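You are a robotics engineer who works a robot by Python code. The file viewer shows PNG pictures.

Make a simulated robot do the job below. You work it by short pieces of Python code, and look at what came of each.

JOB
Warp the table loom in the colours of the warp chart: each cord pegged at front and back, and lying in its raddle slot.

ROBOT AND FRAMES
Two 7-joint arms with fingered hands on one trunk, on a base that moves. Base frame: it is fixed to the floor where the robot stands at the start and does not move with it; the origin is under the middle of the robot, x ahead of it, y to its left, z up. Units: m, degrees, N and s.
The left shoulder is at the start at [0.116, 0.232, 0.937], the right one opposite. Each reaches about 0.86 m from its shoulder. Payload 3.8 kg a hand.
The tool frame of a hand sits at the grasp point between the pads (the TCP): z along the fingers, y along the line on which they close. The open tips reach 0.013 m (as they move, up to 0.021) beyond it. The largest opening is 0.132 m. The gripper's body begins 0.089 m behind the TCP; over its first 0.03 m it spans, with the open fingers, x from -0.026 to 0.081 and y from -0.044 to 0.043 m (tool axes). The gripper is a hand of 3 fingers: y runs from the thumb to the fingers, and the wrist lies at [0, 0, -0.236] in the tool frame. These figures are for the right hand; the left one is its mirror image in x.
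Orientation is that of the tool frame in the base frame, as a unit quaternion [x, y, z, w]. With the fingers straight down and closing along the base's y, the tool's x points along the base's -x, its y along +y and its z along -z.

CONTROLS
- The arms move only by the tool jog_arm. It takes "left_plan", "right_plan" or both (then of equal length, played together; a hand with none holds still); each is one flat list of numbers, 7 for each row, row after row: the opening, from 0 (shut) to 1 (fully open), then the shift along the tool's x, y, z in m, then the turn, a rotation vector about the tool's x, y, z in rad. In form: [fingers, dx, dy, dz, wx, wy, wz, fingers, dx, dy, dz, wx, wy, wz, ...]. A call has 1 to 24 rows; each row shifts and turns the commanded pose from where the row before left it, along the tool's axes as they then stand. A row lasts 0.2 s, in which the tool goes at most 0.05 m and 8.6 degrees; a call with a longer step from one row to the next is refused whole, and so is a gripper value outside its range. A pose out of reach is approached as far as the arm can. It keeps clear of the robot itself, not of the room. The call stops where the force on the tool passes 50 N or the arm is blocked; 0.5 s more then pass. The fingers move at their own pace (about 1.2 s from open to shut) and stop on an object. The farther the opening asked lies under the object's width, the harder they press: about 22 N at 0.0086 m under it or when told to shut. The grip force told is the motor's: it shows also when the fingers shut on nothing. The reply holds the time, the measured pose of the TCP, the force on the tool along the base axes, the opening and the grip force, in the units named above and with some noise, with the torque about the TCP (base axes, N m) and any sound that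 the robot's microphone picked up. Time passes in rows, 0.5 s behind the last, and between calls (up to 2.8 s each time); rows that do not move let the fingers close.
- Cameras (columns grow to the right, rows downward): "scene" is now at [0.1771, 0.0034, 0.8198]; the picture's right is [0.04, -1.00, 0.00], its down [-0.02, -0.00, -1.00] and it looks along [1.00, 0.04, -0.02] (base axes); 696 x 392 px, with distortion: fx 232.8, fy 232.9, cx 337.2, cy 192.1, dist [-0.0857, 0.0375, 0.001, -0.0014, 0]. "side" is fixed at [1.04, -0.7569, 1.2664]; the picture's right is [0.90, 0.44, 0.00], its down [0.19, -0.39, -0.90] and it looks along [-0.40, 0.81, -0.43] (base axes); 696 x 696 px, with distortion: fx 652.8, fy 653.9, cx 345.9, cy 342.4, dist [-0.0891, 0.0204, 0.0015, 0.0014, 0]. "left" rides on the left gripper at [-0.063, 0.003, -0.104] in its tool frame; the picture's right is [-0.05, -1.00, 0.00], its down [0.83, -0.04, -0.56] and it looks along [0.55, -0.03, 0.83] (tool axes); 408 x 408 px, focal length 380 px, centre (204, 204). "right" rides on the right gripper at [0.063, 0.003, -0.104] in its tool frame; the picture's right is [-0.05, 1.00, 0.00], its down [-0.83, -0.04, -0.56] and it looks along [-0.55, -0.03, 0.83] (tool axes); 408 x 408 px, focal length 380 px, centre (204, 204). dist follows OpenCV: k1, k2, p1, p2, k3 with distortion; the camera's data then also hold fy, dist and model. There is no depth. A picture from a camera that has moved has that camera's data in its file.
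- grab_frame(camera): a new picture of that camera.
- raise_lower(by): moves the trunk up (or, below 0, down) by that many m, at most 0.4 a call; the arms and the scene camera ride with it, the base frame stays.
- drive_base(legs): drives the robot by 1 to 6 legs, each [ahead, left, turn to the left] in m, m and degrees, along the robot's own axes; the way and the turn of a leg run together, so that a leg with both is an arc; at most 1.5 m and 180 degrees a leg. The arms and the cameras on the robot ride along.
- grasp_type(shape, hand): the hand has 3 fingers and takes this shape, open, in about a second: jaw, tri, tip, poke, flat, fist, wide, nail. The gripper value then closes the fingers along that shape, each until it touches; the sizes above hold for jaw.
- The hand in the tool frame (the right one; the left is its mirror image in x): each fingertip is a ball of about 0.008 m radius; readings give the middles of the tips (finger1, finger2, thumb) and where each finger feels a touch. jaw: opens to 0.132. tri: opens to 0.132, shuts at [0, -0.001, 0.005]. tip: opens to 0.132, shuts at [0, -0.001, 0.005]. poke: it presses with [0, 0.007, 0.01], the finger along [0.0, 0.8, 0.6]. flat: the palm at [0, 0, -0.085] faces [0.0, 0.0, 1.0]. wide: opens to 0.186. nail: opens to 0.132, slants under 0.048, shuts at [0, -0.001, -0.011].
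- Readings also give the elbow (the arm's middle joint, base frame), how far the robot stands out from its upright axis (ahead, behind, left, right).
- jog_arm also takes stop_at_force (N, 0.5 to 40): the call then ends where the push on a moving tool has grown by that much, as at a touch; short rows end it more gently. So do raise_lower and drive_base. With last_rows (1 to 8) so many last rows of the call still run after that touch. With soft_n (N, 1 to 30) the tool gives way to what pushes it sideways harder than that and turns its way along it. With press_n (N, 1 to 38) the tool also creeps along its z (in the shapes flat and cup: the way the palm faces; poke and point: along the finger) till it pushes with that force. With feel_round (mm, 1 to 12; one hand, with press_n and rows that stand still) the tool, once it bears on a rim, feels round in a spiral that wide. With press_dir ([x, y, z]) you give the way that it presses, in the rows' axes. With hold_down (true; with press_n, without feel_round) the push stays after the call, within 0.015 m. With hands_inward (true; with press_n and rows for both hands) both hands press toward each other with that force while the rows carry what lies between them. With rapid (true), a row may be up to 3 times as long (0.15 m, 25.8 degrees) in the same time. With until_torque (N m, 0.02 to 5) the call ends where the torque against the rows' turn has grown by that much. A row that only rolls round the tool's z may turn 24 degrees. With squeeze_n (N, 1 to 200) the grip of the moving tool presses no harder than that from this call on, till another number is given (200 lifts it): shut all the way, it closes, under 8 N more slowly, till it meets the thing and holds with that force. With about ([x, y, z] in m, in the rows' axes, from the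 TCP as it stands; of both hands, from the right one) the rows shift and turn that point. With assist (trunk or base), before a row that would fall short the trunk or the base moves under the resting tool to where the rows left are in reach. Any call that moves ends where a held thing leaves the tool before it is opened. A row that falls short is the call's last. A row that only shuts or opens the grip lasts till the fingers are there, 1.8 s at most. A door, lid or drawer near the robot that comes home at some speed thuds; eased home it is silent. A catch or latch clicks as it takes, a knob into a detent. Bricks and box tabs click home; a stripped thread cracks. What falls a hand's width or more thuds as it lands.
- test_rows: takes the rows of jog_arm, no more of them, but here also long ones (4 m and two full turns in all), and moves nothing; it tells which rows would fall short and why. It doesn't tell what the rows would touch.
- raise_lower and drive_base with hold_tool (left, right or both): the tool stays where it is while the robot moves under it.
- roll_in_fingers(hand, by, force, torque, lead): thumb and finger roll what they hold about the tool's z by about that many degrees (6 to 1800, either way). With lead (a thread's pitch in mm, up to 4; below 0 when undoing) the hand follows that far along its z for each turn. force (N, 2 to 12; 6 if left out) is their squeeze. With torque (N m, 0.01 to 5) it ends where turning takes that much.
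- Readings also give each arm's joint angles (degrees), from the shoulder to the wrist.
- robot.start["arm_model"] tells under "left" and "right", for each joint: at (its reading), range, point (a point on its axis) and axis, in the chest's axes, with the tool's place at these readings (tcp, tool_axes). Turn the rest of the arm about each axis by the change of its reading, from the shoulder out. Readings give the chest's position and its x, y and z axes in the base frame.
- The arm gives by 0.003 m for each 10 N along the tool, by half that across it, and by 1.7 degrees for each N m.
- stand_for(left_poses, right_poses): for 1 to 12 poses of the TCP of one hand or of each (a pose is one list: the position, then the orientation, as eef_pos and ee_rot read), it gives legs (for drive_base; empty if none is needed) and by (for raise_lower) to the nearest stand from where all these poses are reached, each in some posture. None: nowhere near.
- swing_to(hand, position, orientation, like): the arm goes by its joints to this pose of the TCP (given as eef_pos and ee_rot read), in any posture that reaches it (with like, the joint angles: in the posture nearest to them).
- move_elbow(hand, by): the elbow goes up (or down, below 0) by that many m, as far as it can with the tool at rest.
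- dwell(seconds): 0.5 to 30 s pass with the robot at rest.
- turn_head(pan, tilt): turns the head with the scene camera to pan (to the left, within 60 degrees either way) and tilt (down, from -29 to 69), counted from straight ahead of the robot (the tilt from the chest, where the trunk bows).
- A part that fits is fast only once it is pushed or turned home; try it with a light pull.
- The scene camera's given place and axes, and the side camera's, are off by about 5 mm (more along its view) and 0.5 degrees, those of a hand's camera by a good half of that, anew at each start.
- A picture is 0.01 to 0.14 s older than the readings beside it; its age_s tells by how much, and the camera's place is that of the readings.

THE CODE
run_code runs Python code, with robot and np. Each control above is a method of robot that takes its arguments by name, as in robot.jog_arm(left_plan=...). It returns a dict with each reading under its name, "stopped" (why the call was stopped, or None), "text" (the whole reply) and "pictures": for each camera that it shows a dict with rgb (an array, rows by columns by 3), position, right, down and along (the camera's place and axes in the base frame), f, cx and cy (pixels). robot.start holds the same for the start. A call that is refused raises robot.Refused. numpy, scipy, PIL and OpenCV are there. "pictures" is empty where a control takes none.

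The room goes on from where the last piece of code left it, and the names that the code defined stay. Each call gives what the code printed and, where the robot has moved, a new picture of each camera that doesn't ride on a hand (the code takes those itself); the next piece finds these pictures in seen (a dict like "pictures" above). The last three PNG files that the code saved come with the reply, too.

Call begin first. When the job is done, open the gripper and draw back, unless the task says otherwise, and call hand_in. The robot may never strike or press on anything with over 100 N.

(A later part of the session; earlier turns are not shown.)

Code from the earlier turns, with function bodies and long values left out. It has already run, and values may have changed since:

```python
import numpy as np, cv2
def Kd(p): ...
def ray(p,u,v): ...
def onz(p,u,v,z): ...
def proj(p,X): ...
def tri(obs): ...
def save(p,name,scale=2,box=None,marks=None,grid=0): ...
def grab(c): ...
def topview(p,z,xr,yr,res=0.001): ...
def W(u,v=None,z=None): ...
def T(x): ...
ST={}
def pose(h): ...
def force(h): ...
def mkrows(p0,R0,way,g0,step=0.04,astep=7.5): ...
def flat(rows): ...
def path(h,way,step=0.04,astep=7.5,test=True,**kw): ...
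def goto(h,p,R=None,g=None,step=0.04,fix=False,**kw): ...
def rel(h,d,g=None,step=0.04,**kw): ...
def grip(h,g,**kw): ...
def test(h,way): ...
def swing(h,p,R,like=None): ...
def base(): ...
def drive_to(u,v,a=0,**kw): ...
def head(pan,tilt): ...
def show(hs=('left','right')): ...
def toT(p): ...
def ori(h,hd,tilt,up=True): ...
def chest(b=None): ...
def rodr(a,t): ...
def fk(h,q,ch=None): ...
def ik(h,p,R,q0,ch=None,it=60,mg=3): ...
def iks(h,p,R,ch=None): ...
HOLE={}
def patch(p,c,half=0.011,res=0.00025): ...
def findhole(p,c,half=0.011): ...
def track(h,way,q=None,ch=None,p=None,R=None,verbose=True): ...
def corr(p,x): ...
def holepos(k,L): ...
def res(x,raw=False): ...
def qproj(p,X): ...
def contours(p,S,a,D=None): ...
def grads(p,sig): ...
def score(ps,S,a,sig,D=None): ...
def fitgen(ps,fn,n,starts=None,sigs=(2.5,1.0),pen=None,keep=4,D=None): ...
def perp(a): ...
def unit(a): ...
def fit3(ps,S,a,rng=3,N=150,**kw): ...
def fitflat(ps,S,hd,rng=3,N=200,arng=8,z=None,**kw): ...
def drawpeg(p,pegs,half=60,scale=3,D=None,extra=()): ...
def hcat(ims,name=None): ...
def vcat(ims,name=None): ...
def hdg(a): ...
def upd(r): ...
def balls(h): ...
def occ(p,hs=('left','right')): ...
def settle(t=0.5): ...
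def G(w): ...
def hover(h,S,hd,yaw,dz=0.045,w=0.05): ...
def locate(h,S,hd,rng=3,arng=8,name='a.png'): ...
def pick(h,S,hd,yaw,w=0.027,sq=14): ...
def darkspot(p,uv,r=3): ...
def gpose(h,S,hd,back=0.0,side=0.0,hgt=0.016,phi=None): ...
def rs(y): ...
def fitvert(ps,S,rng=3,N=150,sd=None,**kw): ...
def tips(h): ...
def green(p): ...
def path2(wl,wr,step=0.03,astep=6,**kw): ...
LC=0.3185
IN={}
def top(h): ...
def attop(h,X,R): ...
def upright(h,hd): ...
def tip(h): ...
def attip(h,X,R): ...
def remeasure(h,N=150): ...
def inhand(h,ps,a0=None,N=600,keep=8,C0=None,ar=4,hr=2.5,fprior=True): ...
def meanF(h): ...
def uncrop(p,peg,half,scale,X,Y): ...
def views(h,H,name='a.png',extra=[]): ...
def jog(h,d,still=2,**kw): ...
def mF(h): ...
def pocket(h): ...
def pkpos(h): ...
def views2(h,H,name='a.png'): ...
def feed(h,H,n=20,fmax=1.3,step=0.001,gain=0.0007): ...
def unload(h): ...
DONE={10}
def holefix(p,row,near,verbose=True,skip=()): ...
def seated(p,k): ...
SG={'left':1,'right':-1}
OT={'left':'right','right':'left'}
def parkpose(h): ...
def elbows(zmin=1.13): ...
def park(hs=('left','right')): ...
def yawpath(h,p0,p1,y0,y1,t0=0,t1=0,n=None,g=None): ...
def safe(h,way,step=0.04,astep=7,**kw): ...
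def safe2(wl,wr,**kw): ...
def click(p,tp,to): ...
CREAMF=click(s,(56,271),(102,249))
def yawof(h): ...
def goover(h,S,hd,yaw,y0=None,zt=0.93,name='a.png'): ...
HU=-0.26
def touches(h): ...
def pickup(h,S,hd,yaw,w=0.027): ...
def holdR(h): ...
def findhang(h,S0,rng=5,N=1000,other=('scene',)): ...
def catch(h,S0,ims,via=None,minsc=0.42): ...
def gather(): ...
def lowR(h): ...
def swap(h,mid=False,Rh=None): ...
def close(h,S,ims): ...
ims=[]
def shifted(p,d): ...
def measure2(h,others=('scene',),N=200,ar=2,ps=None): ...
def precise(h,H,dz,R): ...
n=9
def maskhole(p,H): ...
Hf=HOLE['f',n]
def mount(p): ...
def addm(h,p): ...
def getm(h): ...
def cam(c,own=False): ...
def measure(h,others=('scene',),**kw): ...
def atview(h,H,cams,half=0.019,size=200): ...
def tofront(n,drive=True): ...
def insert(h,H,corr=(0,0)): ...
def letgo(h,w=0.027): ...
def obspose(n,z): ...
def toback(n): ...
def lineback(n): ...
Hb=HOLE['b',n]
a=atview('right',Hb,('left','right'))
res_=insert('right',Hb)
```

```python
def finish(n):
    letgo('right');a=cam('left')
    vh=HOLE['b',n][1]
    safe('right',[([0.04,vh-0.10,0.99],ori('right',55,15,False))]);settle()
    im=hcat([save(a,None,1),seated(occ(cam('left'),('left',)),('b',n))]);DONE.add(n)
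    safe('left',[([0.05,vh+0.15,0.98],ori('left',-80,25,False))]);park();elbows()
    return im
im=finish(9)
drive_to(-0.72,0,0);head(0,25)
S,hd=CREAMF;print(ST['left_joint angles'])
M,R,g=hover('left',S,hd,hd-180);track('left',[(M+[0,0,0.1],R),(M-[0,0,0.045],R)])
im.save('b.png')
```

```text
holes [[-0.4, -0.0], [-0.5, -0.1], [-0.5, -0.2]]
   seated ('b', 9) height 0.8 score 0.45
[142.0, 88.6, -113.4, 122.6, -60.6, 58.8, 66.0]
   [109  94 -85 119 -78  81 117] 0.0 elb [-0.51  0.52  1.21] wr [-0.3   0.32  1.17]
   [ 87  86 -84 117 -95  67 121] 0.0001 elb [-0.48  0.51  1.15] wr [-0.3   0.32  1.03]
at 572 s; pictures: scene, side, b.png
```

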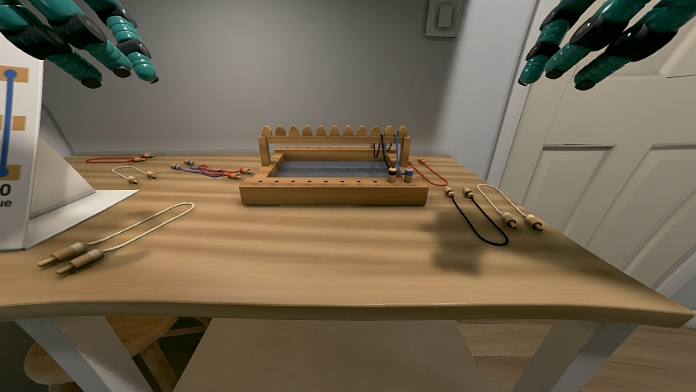

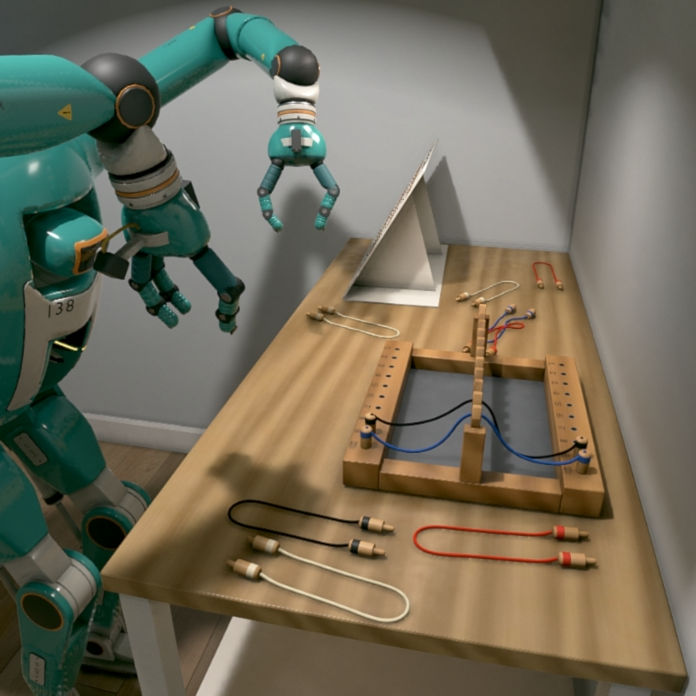

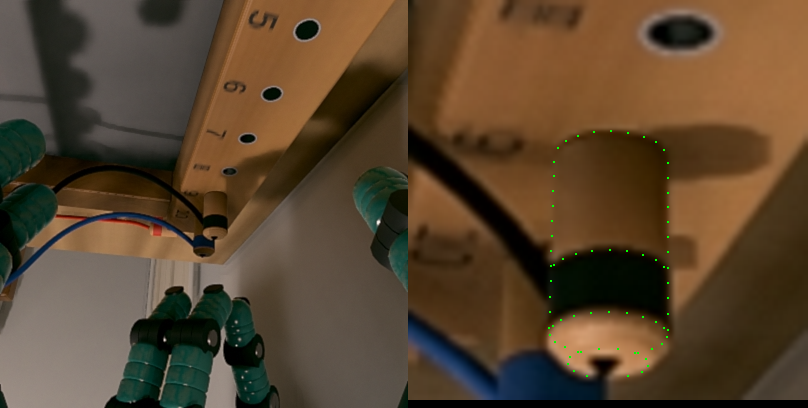

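```python
def elbows(zmin=1.13,zmax=1.26):
    for h in SG:
        z=T(ST[h+'_elbow'])[2]
        if z<zmin: upd(robot.move_elbow(hand=h,by=float(zmin+0.04-z)))
        if z>zmax: upd(robot.move_elbow(hand=h,by=float(zmax-0.03-z)))
elbows();S,hd=goover('left',S,hd,hd-180);show('left')
```

```text
peg [-0.3079  0.3154  0.7863] 160.6 score 0.57 shift [-0.7 -4.2  0.5]
left p [-0.2951  0.3146  0.8368] x [ 0.93 -0.36 -0.  ] z [-0. -0. -1.] w 0.0507 gf 0.1 F [ 0.4 -0.3  0. ] q [109.0, 88.8, -102.8, 118.8, -87.0, 65.0, 119.8] elb [-0.49  0.51  1.2 ]
base [-0.72  0.   -0.2 ] trunk [-0.419, 0.062] t 576.2
at 576 s; pictures: scene, side, a.png
```

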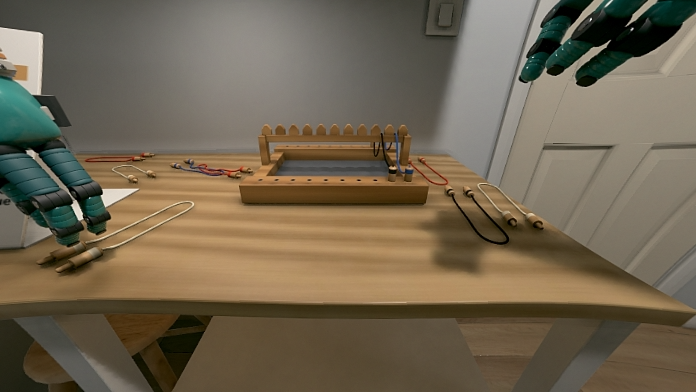

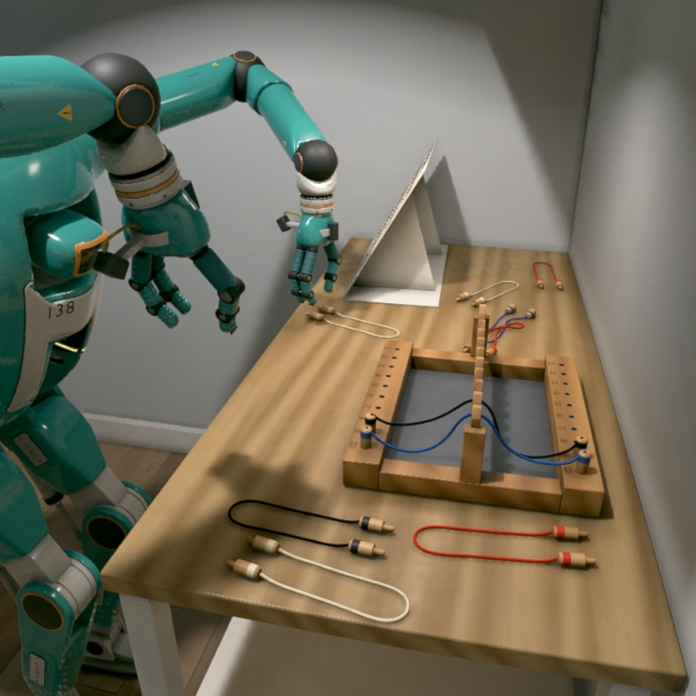

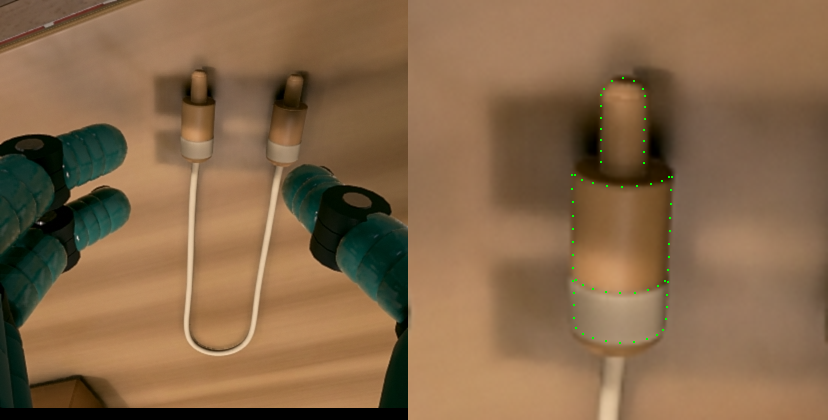

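```python
def handover(h):
    global ims
    o=OT[h];head(0,15);ims=[]
    catch(o,top(h)-[0,0,LC+0.026],ims)
    S0=swap(h);catch(h,S0,ims)
    gather();settle(2);head(0,0)
    m=hcat([measure('left'),measure('right')])
    vcat([hcat(ims).resize((1350,225)),m],'a.png')
h='left';pickup(h,S,hd,hd-180)
way=[attop(h,[-0.26,0.27,0.95],ori(h,-45,15,False)),attop(h,[-0.25,0.2,1.08],ori(h,-70,40,False)),attop(h,[HU,0.12,1.19],holdR(h)),attop(h,[HU,0.0,1.205],holdR(h))]
safe(h,way,step=0.02,astep=4)
handover(h)
```

```text
down [0.0003 0.0009 0.0008]
   tips [[-0.0114, 0.0127, 0.0049], [0.0116, 0.0118, 0.0049], [-0.0004, -0.0128, 0.0038]] w 0.0091 gf 9.2 ['left_touch: [[-0.0107, 0.0065, 0.0066], [0.0083, 0.0077, 0.0056], [-0.0012, -0.0061, 0.0061]]']
hang [-0.2602  0.0062  0.8595] scores [0.48, 0.35] shift [-1.2  4.9 -1.7]
   near [ 0.6 -1.7 -1.7] 0.46
   tips [[0.0124, 0.0126, 0.0056], [-0.0115, 0.0018, 0.0037], [-0.0003, -0.0113, 0.0035]] w 0.0039 gf 5.8 ['right_touch: [[0.0092, 0.0072, 0.0048], [-0.0043, 0.005, -0.0024], [0.0022, -0.0046, 0.0037]]']
   retry
   near [-0.  -2.7 -1.4] 0.43
   tips [[0.0119, 0.0096, 0.0055], [-0.0121, 0.0053, 0.0041], [0.0002, -0.0118, 0.0024]] w 0.0054 gf 5.8 ['right_touch: [[0.0074, 0.0058, 0.0045], [-0.0052, 0.0029, 0.0027], [0.0014, -0.0066, 0.0041]]']
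taut at [-0.2592  0.021   0.9258] True
hang [-0.2584  0.0225  0.8825] scores [0.41, 0.43] shift [  0.8   3.5 -15.2]
Traceback (most recent call last):
  File "code64", line 13, in <module>
    handover(h)
    ~~~~~~~~^^^
  File "code64", line 6, in handover
    S0=swap(h);catch(h,S0,ims)
               ~~~~~^^^^^^^^^^
RuntimeError: hanging peg not found
at 624 s; pictures: scene, side, a.png
```

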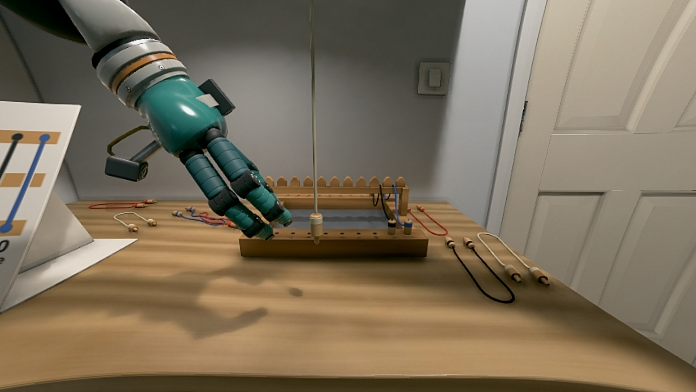

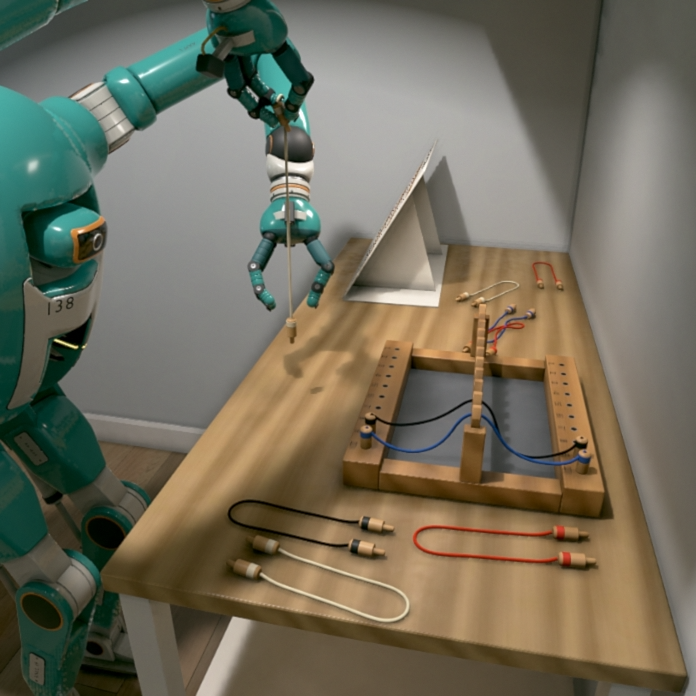

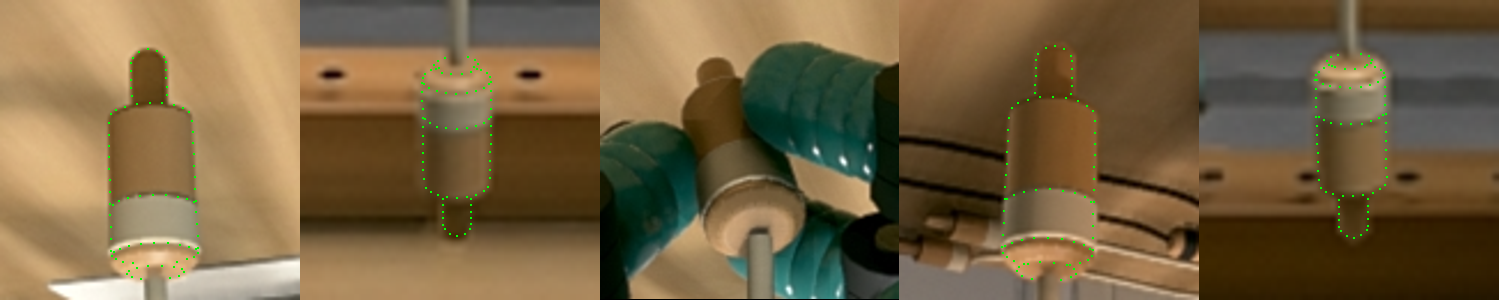

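```python
def catch(h,S0,ims,via=None,minsc=0.35):
    hd=-75*SG[h]
    P_,R_=gpose(h,S0,hd,hgt=0.0155,back=0.05)
    safe(h,(via or [])+[(P_,R_,G(0.045))],step=0.025,astep=5);settle(1.5)
    S,scs,im=findhang(h,S0,rng=[4,6,8],N=1600)
    if abs(S[2]-S0[2])>0.006 and scs[0]>=minsc:
        safe(h,[gpose(h,S,hd,hgt=0.0155,back=0.05)],step=0.012);settle();S,scs,im=findhang(h,S,rng=1.5,N=200)
    ims.append(im)
    if scs[0]<minsc or scs[1]<0.25: hcat(ims,'a.png');raise RuntimeError('hanging peg not found')
    close(h,S,ims)
def swap(h,mid=False,Rh=None):
    o=OT[h];s=SG[h];Rh=holdR(h) if Rh is None else Rh
    w={h:[attop(h,[HU,s*v,z],Rh) for v,z in ((0.09,1.15),(0.125,1.04),(0.09,0.95),(0.018,0.922))],
       o:[attop(o,[HU,-s*v,z],lowR(o)) for v,z in ((0.08,0.93),(0.125,1.04),(0.08,1.15),(0.0,1.195))]}
    k=1 if mid else 0
    safe2(w['left'][k:],w['right'][k:],step=0.025);settle()
    for i in range(8):
        jog(h,[0,0,-0.004],3)
        if mF(h)[2]>0.5: jog(h,[0,0,0.003],2);break
    X=top(h);print('let go at',X,i)
    grip(h,G(0.045));settle(1)
    return X+[0,-s*0.002,-0.029]
ims=[];catch('left',np.array([-0.2584,0.0225,0.8825]),ims)
gather();settle(2);head(0,0)
vcat([hcat(ims),hcat([measure('left'),measure('right')])],'a.png')
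```

```text
hang [-0.2588  0.0232  0.883 ] scores [0.43, 0.43] shift [-0.4  0.7  0.5]
   near [-0.5  0.6 -0.2] 0.45
   tips [[-0.0117, 0.0051, 0.005], [0.0127, 0.0104, 0.0052], [0.0002, -0.0119, 0.0035]] w 0.0062 gf 6.1 ['left_touch: [[-0.0056, 0.0032, 0.0066], [0.0081, 0.0072, 0.0041], [0.0028, -0.0047, 0.0047]]']
left S [-0.0026  0.0002  0.0188] phi 18.0 roll -5.8 grip at 14.5 d [13.5 13.3 13.7] off [-0.9 -0.9] [0.21, 0.45]
right S [ 0.0031 -0.0005  0.0146] phi 8.7 roll -9.6 grip at 9.8 d [13.3 13.9 13.3] off [-0.  -0.7] [0.41, 0.27]
at 637 s; pictures: scene, side, a.png
```

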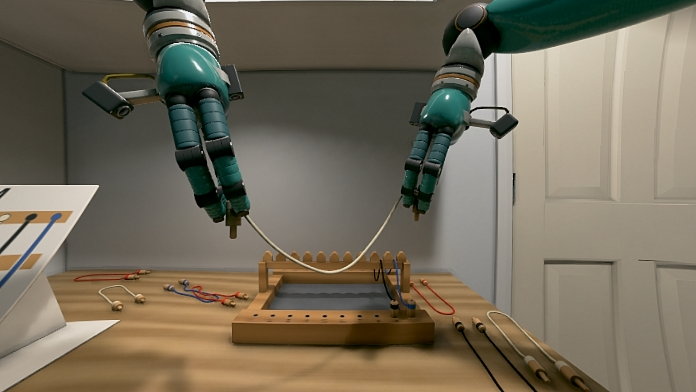

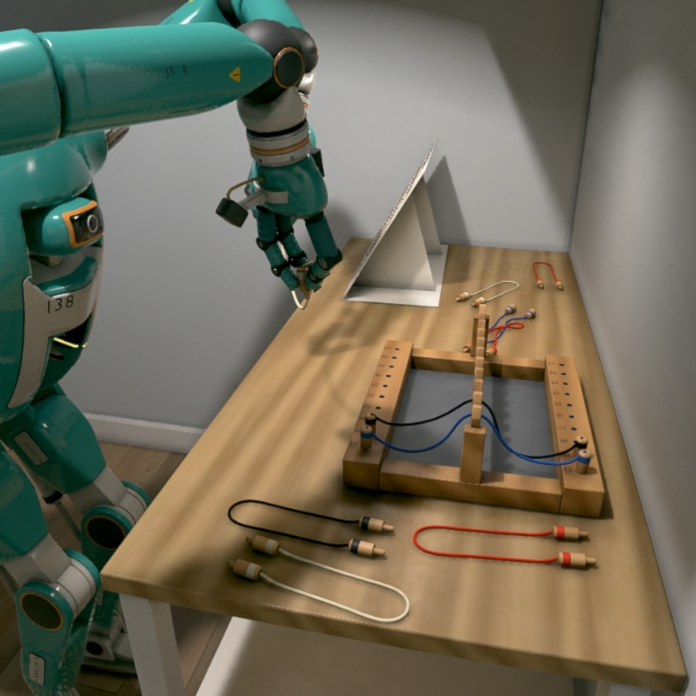

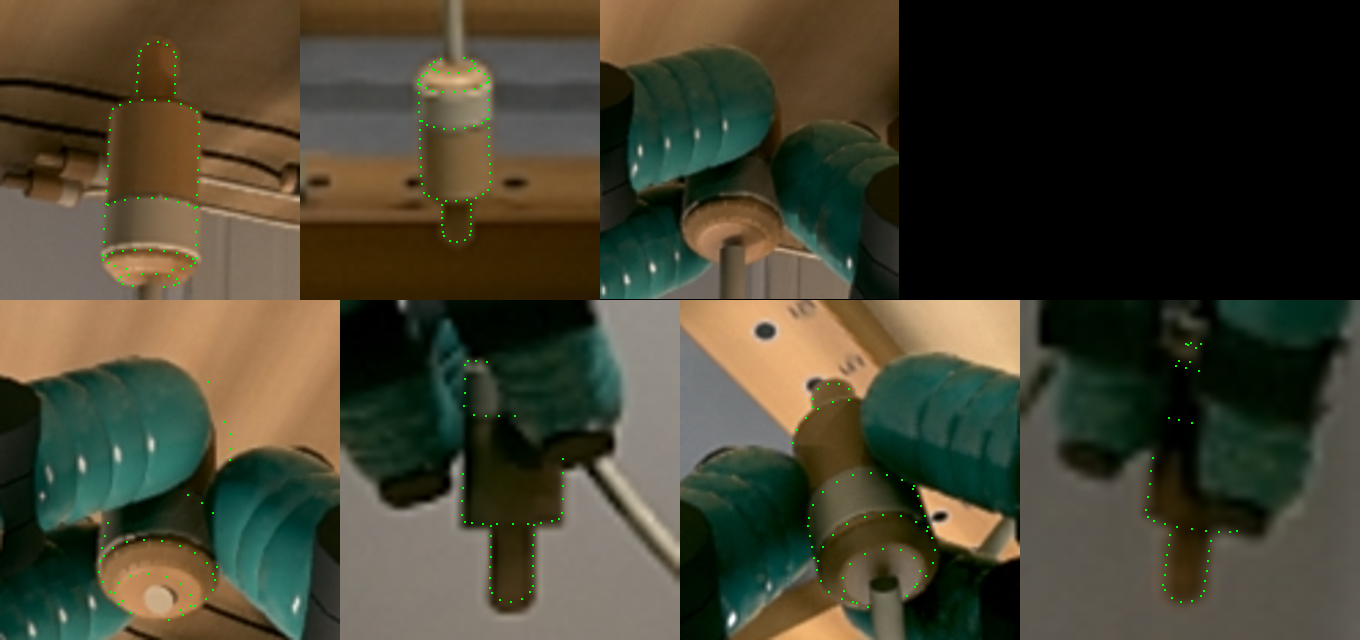

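```python
def carry(p,then,now):
    (P0,R0),(P1,R1)=then,now;Q=R1@R0.T;q=dict(p);q['position']=P1+Q@(p['position']-P0)
    for k in ('right','down','along'): q[k]=Q@p[k]
    q['occ']=[(P1+Q@(c-P0),r) for c,r in p['occ']];return q
def tofront(n,drive=True):
    Hf=HOLE['f',n];vh=Hf[1];Rl=upright('left',-88);Rr=upright('right',45)
    if drive: drive_to(-0.535,vh+0.06,0);elbows()
    b=base();X=[-0.17,b[1]+0.01,1.04]
    safe2([attop('left',X,upright('left',-150))],[attop('right',[0.05,vh-0.05,1.04],Rr)],step=0.025);head(0,0);settle()
    s1=occ(cam('scene'),('left',));t1=pose('left')
    safe('left',[attop('left',X,Rl)]);settle()
    m=measure2('left',ps=[occ(cam('left',True),('left',)),occ(cam('scene'),('left',)),carry(s1,t1,pose('left'))]);Rl=upright('left',-88)
    safe2([attop('left',[-0.125,vh+0.02,0.96],Rl),attip('left',Hf+[0,0,0.03],Rl)],[attop('right',[0.06,vh-0.02,1.03],Rr),attop('right',[0.065,vh-0.005,1.02],Rr)],step=0.025)
    head(np.degrees(np.arctan2(vh-b[1],0.3)),35);precise('left',Hf,0.006,Rl)
    return vcat([m,atview('left',Hf,('left','scene','side'))])
def insert(h,H,corr=(0,0)):
    log=[]
    def step(dz,gain):
        F=mF(h);lat=np.where(np.abs(F[:2])>0.35,np.clip(F[:2]*gain,-.0005,.0005),0)
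        r=jog(h,[lat[0],lat[1],-dz],4);F=mF(h);d=(tip(h)-H)*1000;log.append('%.1f:%.1f'%(d[2],F[2]))
        return F,d,'snap' in r['text']
    jog(h,[corr[0]*1e-3,corr[1]*1e-3,-0.002],4);zs=[]
    for i in range(22):
        F,d,sn=step(0.001,0.0006);zs.append(d[2])
        if F[2]>2.3 or d[2]<-6.5: break
    dep=np.mean(zs[-2:]);print('   stage1',' '.join(log),'lat',F[:2],d[:2].round(1));log.clear()
    if dep>-1.8:
        jog(h,[0,0,0.008],2);print('   MISS? depth',dep);return False
    snap=False
    for tr in range(2):
        grip(h,0.0,squeeze_n=10);jog(h,[0,0,0],4)
        for i in range(24):
            F,d,sn=step(0.001,0.0004);snap|=sn
            if F[2]>(9.5 if snap else 11): break
            if not snap and tr==0 and (balls(h)[:,2].min()-H[2])<0.0105: break
        print('   stage2',' '.join(log),'lat',F[:2],d[:2].round(1),'snap',snap,'lowest tip',round(balls(h)[:,2].min()-H[2],4));log.clear()
        if snap or tr==1: break
        if d[2]>-5: print('   too shallow to regrip');return 'shallow'
        unload(h);grip(h,G(0.02));settle();up=np.clip(0.0205-(balls(h)[:,2].mean()-H[2]),0.002,0.008);jog(h,[0,0,up],2);print('   regrip',round(up,4))
        St,at=IN[h];IN[h]=(St+up*at,at)
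    return 'snap' if snap else 'in'
IN['left']=(IN['left'][0],unit(IN['left'][1]+[0,0.06,0]))
n=8;Hf=HOLE['f',n];Hb=HOLE['b',n];tofront(n).save('a.png')
```

```text
left S [-0.0021  0.0022  0.0194] phi 16.1 roll 0.6 grip at 15.0 d [13.6 13.2 14.1] off [-0.5 -1.2 -1.2 -1.4] [0.22, 0.45, 0.45]
   corrected [ 0.8  0.5 -0.3]
   model tip-hole [ 0.3 -0.2  7. ]
at 656 s; pictures: scene, side, a.png
```

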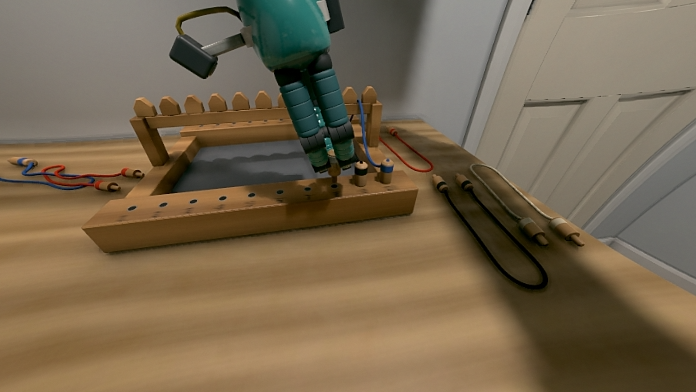

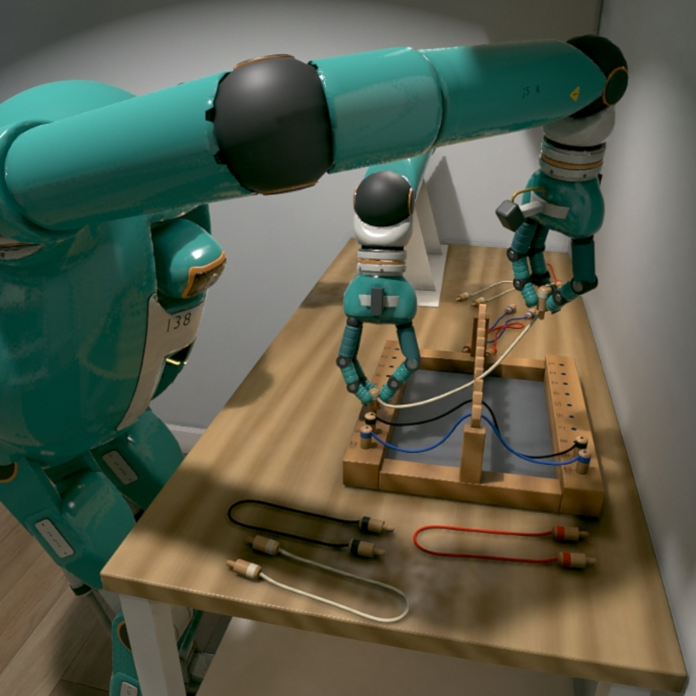

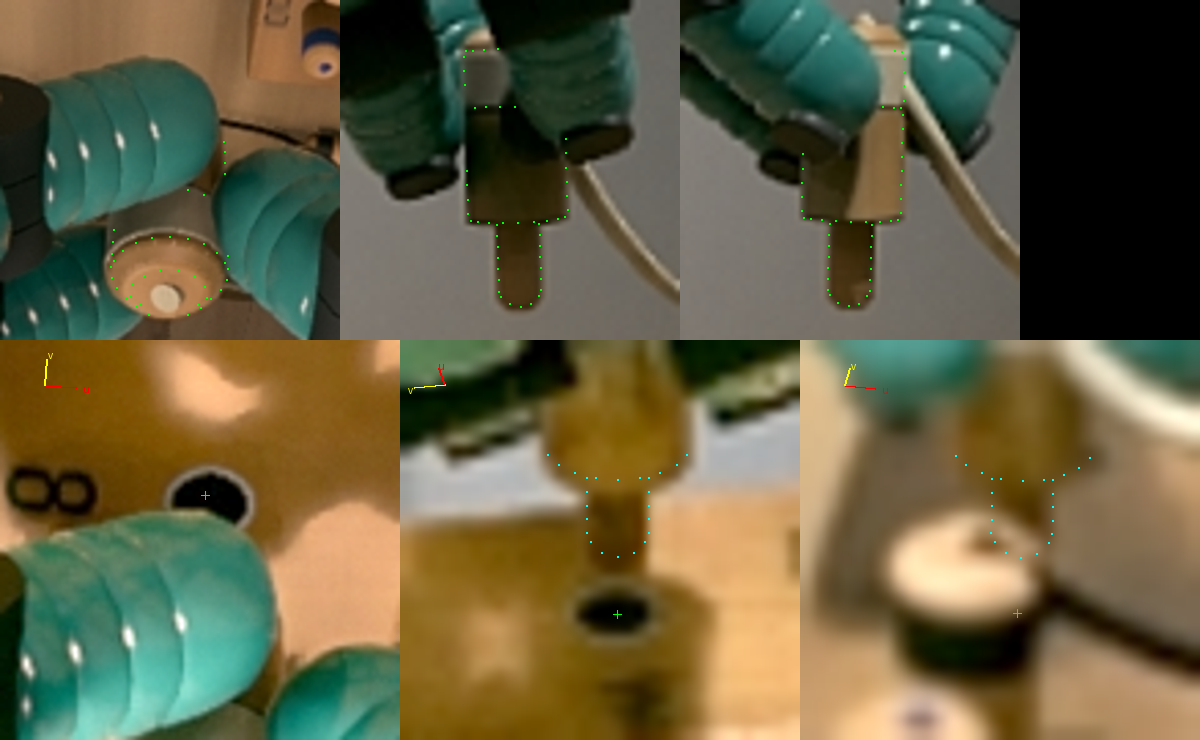

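```python
def front_then_back(n,corr):
    r_=insert('left',HOLE['f',n],corr);print(r_)
    if r_!='snap': atview('left',HOLE['f',n],('left','scene','side')).save('a.png');return
    tips('right');letgo('left');toback(n).save('a.png');show()
front_then_back(8,(-0.2,0.3))
```

```text
stage1 5.5:-0.2 2.0:0.1 0.8:-0.1 1.2:0.1 -0.2:0.1 -0.6:0.4 -1.9:1.1 -2.9:1.4 -3.7:2.0 -4.9:1.9 -5.2:2.3 lat [ 0.4  -0.07] [-0.4  0.9]
   !! heard: snap
   stage2 -5.5:4.0 -7.3:4.9 -7.8:5.2 -8.2:5.3 -9.5:5.8 -10.0:4.9 -12.4:5.2 -13.3:5.2 -12.5:5.7 -13.0:5.9 -14.5:7.3 -14.8:7.9 -16.7:8.4 -16.1:9.3 -16.4:9.9 lat [ 0.92 -0.16] [ 3. -2.] snap True lowest tip 0.0106
snap
   tips [[0.0119, 0.0096, 0.0055], [-0.0121, 0.0053, 0.0041], [0.0002, -0.0118, 0.0024]] w 0.0054 gf 6.0 ['right_touch: [[0.0067, 0.006, 0.0055], [-0.0045, 0.004, 0.0022], [0.0006, -0.0058, 0.0039]]']
right S [ 0.0033 -0.0004  0.0147] phi 9.2 roll -9.6 grip at 9.9 d [13.1 14.  13.4] off [0.  0.6] [0.35, 0.22]
   corrected [-1.   0.2 -1.2]
   model tip-hole [1.8 0.3 8. ]
left p [0.1007 0.018  0.868 ] x [ 0.15 -0.85  0.5 ] z [ 0.08 -0.5  -0.86] w 0.0992 gf 0.2 F [0.4 0.2 0.5] q [100.5, 43.6, -77.2, 65.4, -69.3, 59.6, 46.5] elb [-0.16  0.32  1.11]
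right p [ 0.1303 -0.0728  0.8551] x [-0.71 -0.68 -0.16] z [-0.01  0.23 -0.97] w 0.0054 gf 6.0 F [-0.9  0.2 -0.4] q [106.6, 27.6, -80.9, 35.0, 107.1, -77.7, -106.8] elb [-0.14 -0.25  1.12]
base [-0.536 -0.013 -0.5  ] trunk [-0.419, 0.063] t 705.8
at 706 s; pictures: scene, side, a.png
```

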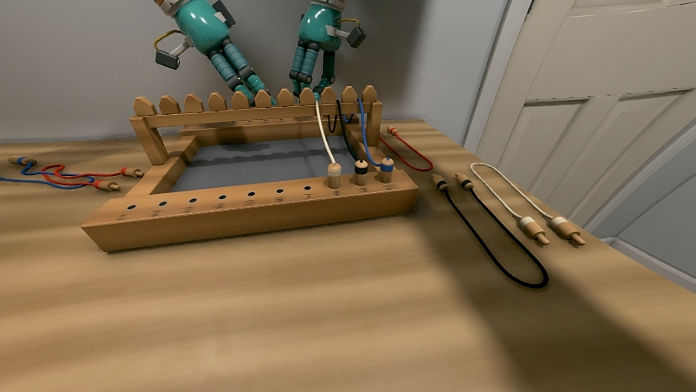

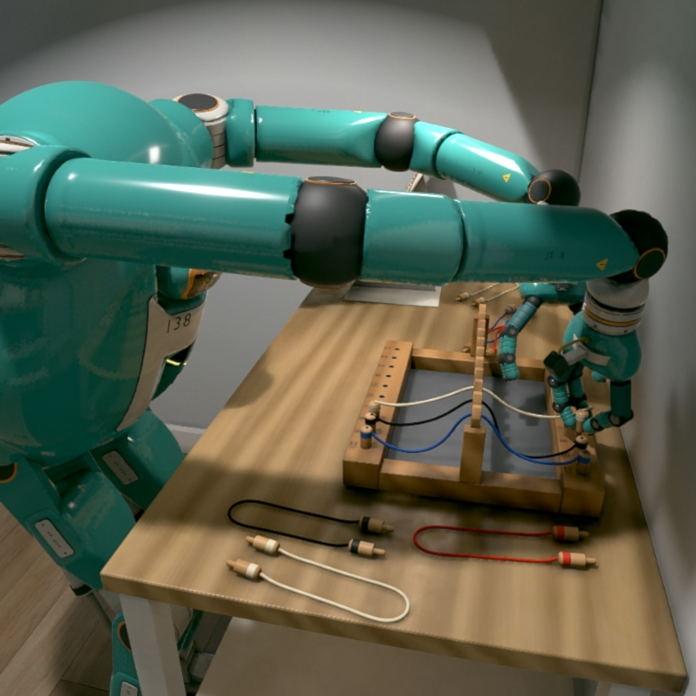

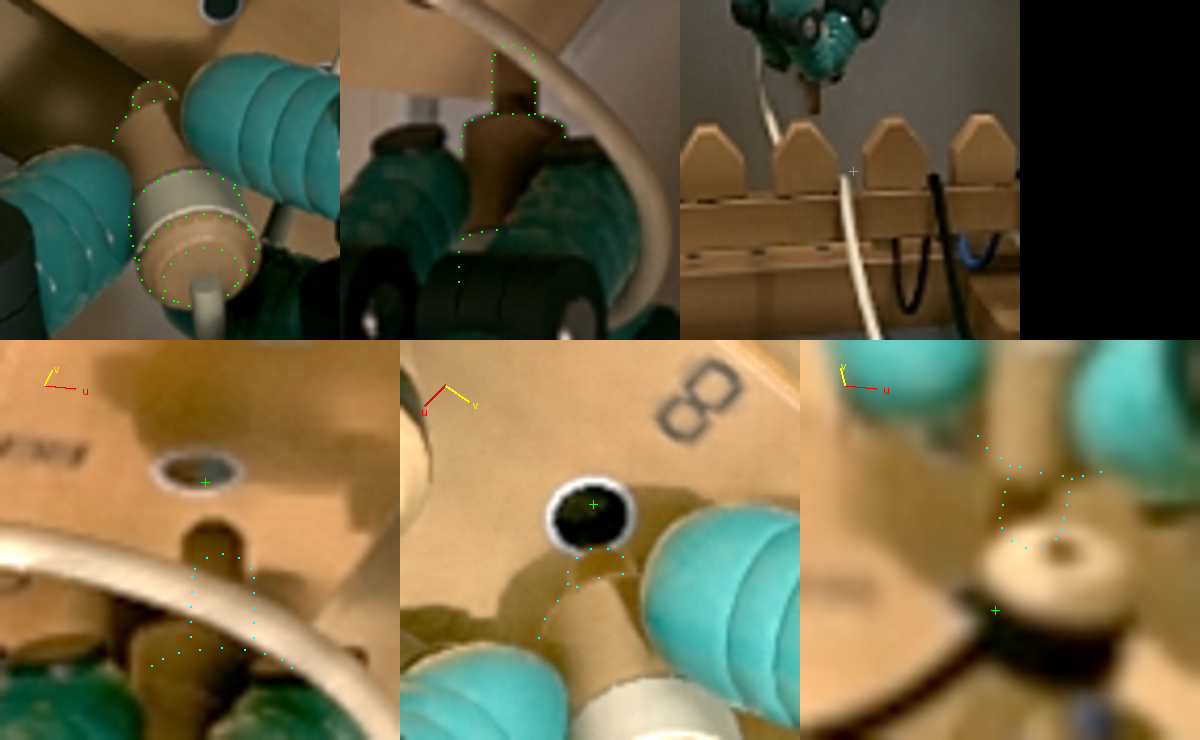

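```python
r_=insert('right',HOLE['b',8],(-1.4,-0.7));print(r_)
if r_=='snap':
    im=finish(8);drive_to(-0.72,-0.1,0);head(-10,25)
    s=cam('scene');vcat([im,save(s,None,4,(320,150,520,250),grid=20)],'a.png')
else: atview('right',HOLE['b',8],('left','right','side')).save('a.png')
```

```text
stage1 3.9:0.2 3.4:-0.1 1.0:0.0 1.1:-0.2 -1.3:0.1 -2.2:0.3 -2.4:1.2 -2.9:1.1 -1.9:2.0 -4.8:1.9 -6.1:3.0 lat [ 0.11 -0.34] [-0.1 -0.7]
   stage2 -6.6:3.9 -5.4:4.3 -5.8:5.7 -6.4:6.9 -6.6:7.2 -8.3:8.1 -8.9:8.7 -9.1:9.4 -10.0:9.6 -10.3:10.1 -10.6:10.7 -11.5:11.2 lat [ 0.22 -0.41] [-1.2 -2.8] snap False lowest tip 0.0106
   regrip 0.0056
   !! heard: snap
   stage2 -10.2:1.6 -10.3:2.8 -11.3:5.3 -11.6:5.7 -11.8:5.5 -13.3:7.0 -14.7:6.4 -15.8:5.4 -16.0:7.2 -16.1:7.6 -16.3:8.9 -16.9:11.2 lat [ 0.51 -0.74] [ 1.8 -2.9] snap True lowest tip 0.0095
snap
   holes [[-1.4, 1.3], [-1.5, 1.6], [-1.6, 1.9]]
   seated ('b', 8) height 0.4 score 0.35
at 772 s; pictures: scene, side, a.png
```

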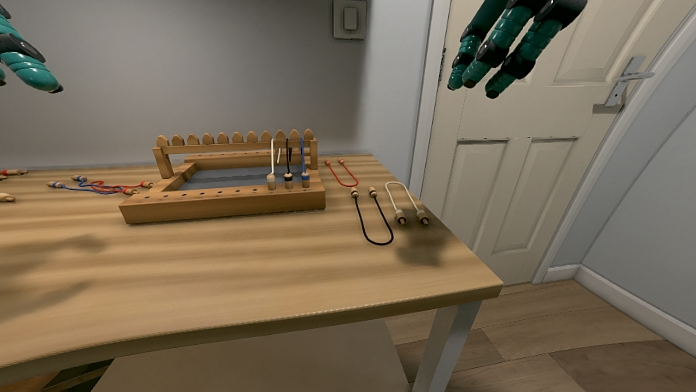

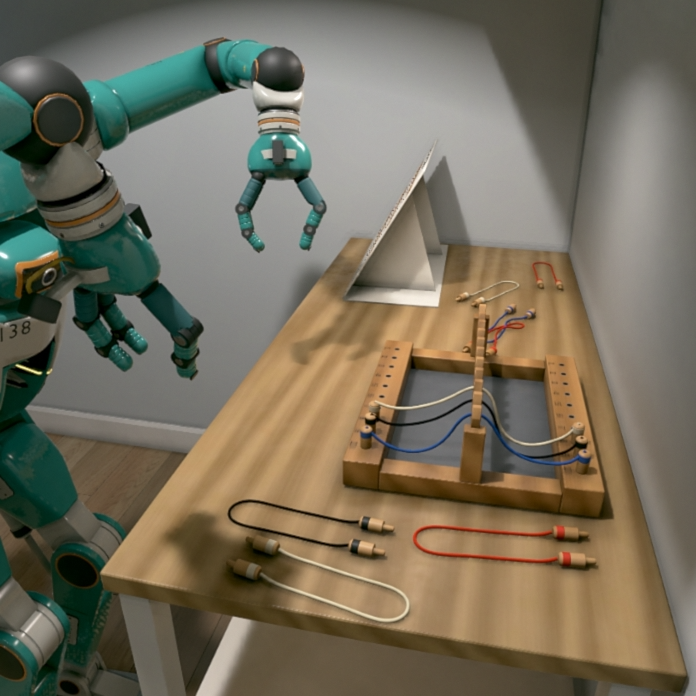

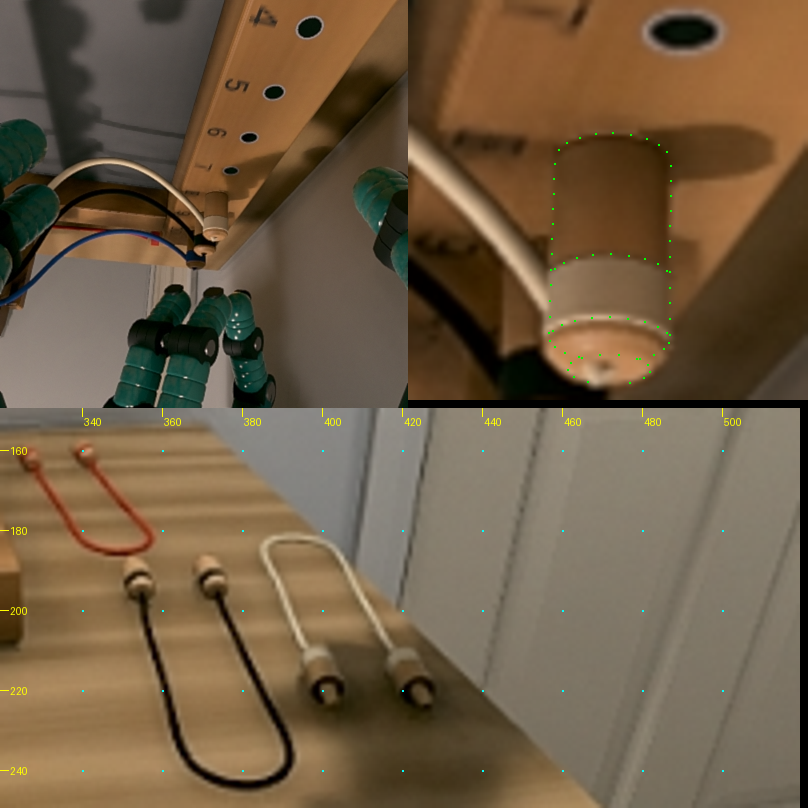

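```python
sd=cam('side')
S,hd=click(sd,(227,563),(260.5,574));B_=click(sd,(247,539),(279,549))
h='right';S,hd=goover(h,S,hd,(hd-180+180)%360-180);show(h)
```

```text
clicked S [-0.2186 -0.3204  0.7863] hd 170.0 len 0.0384
clicked S [-0.2108 -0.2828  0.7863] hd 169.7 len 0.038
peg [-0.2202 -0.3196  0.7863] 168.4 score 0.53 shift [-1.7  0.5 -0.5]
right p [-0.2063 -0.3223  0.8396] x [-0.98  0.17  0.  ] z [-0. -0. -1.] w 0.05 gf 0.0 F [ 0.7  0.3 -0.8] q [102.7, 66.8, -88.1, 99.7, 93.8, -74.0, -25.4] elb [-0.39 -0.54  1.16]
base [-0.72  -0.102  0.2  ] trunk [-0.419, 0.063] t 776.2
at 776 s; pictures: scene, side, a.png
```

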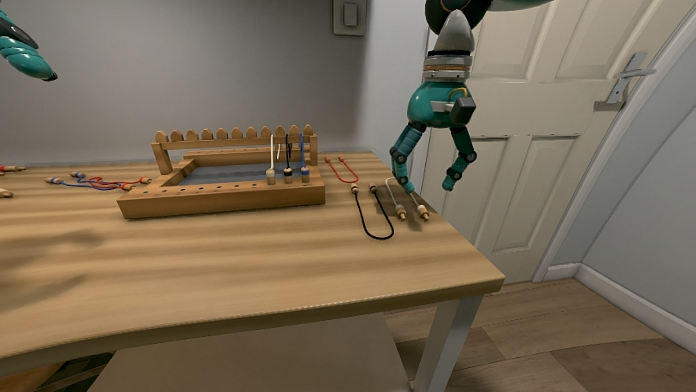

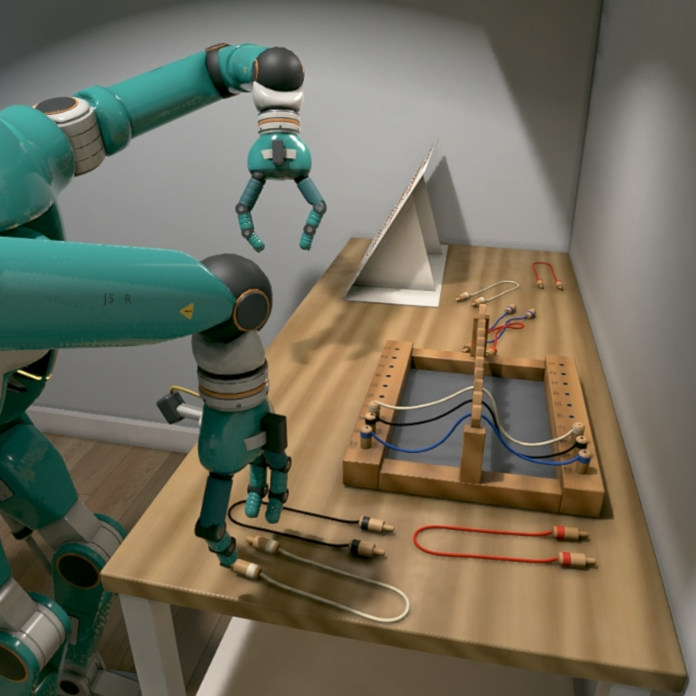

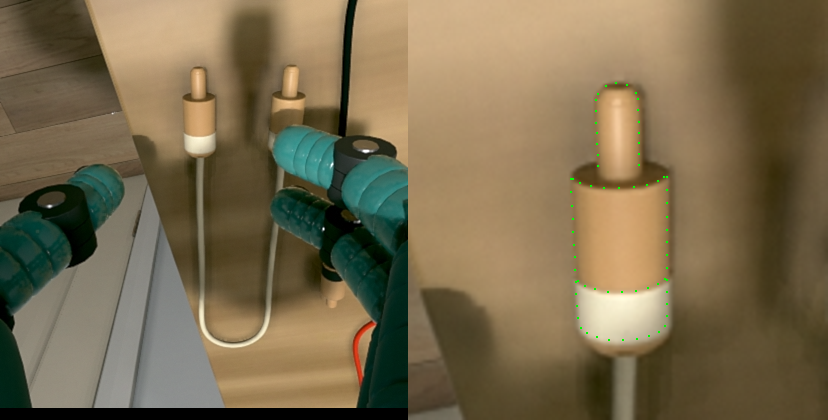

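```python
pickup(h,S,hd,hd-180)
way=[attop(h,[-0.195,-0.295,0.95],ori(h,15,15,False)),attop(h,[-0.195,-0.286,1.08],ori(h,50,40,False)),attop(h,[-0.2,-0.286,1.19],holdR(h)),attop(h,[HU,-0.10,1.205],holdR(h))]
safe(h,way,step=0.02,astep=4);drive_to(-0.72,0,0);safe(h,[attop(h,[HU,0,1.205],holdR(h))]);settle(2)
handover(h)
```

```text
down [-0.0006  0.0014  0.001 ]
   tips [[0.0123, 0.0135, 0.0056], [-0.0117, 0.0124, 0.0054], [-0.0004, -0.0119, 0.0037]] w 0.0079 gf 14.5 ['right_touch: [[0.012, 0.0077, 0.0067], [-0.0112, 0.0066, 0.007], [0.0005, -0.0059, 0.0056]]']
hang [-0.2586  0.0043  0.8599] scores [0.42, 0.53] shift [ 1.3  4.4 -0.8]
   near [-0.1  0.4  0.4] 0.42
   tips [[-0.0119, 0.0054, 0.0049], [0.0121, 0.0121, 0.0069], [0.0001, -0.009, 0.0036]] w 0.0015 gf 5.7 ['left_touch: [[-0.0048, 0.0047, 0.0063], [0.0079, 0.0089, 0.0056], [0.0017, -0.0028, 0.0041]]']
   retry
   near [-0.8  0.4 -0.3] 0.43
   tips [[-0.0122, 0.0086, 0.0044], [0.012, 0.0087, 0.0052], [0.0002, -0.013, 0.0045]] w 0.005 gf 6.1 ['left_touch: [[-0.006, 0.0045, 0.0065], [0.0072, 0.0059, 0.0042], [0.0, -0.0062, 0.0043]]']
let go at [-0.2585 -0.0164  0.903 ] 4
hang [-0.2618 -0.0237  0.8772] scores [0.53, 0.46] shift [-3.3 -9.3  3.2]
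   near [-0.8 -0.3 -0.6] 0.54
   tips [[0.0117, 0.0092, 0.0045], [-0.0125, 0.0088, 0.0045], [-0.0002, -0.0084, 0.0032]] w 0.0046 gf 5.7 ['right_touch: [[0.0068, 0.0069, 0.0058], [-0.0057, 0.007, 0.0034], [0.0006, -0.0024, 0.0041]]']
left S [-0.004   0.0012  0.0186] phi 16.6 roll -1.9 grip at 14.0 d [13.8 13.4 13.9] off [-0.9  0.4] [0.35, 0.44]
right S [0.002  0.0028 0.0182] phi 6.2 roll -4.4 grip at 13.4 d [12.4 13.8 12.4] off [-2.1  0.4] [0.29, 0.41]
at 847 s; pictures: scene, side, a.png
```

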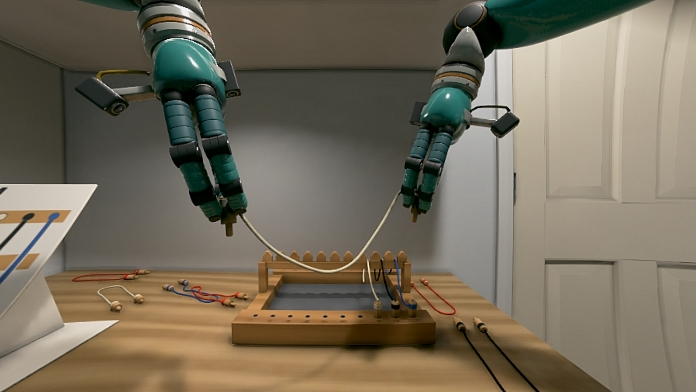

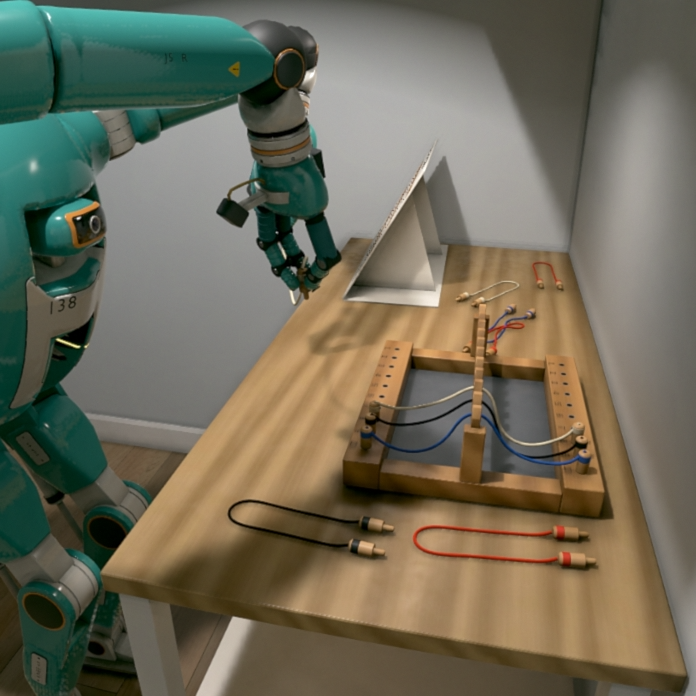

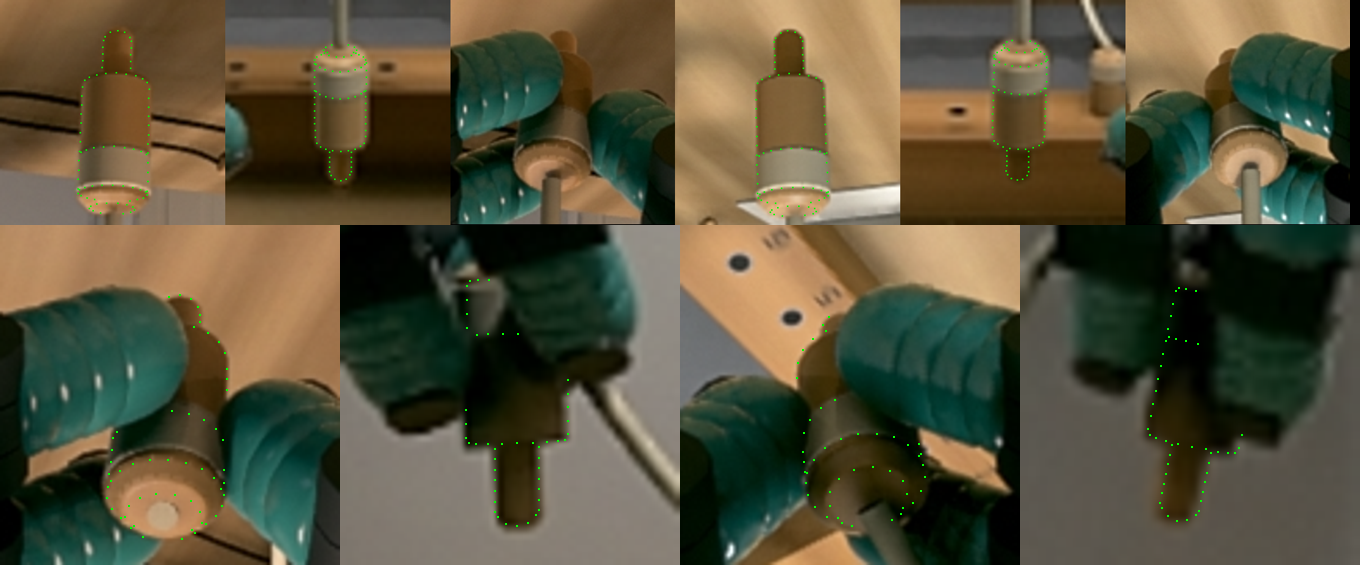

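```python
n=7;tofront(n).save('a.png')
```

```text
left S [-0.0034  0.0014  0.0199] phi 14.9 roll 0.2 grip at 15.4 d [13.4 13.3 13.6] off [-0.4 -1.  -1.1 -0.1] [0.23, 0.38, 0.41]
   corrected [ 0.  -0.9 -0.8]
   model tip-hole [-0.4 -0.2  5.3]
at 864 s; pictures: scene, side, a.png
```

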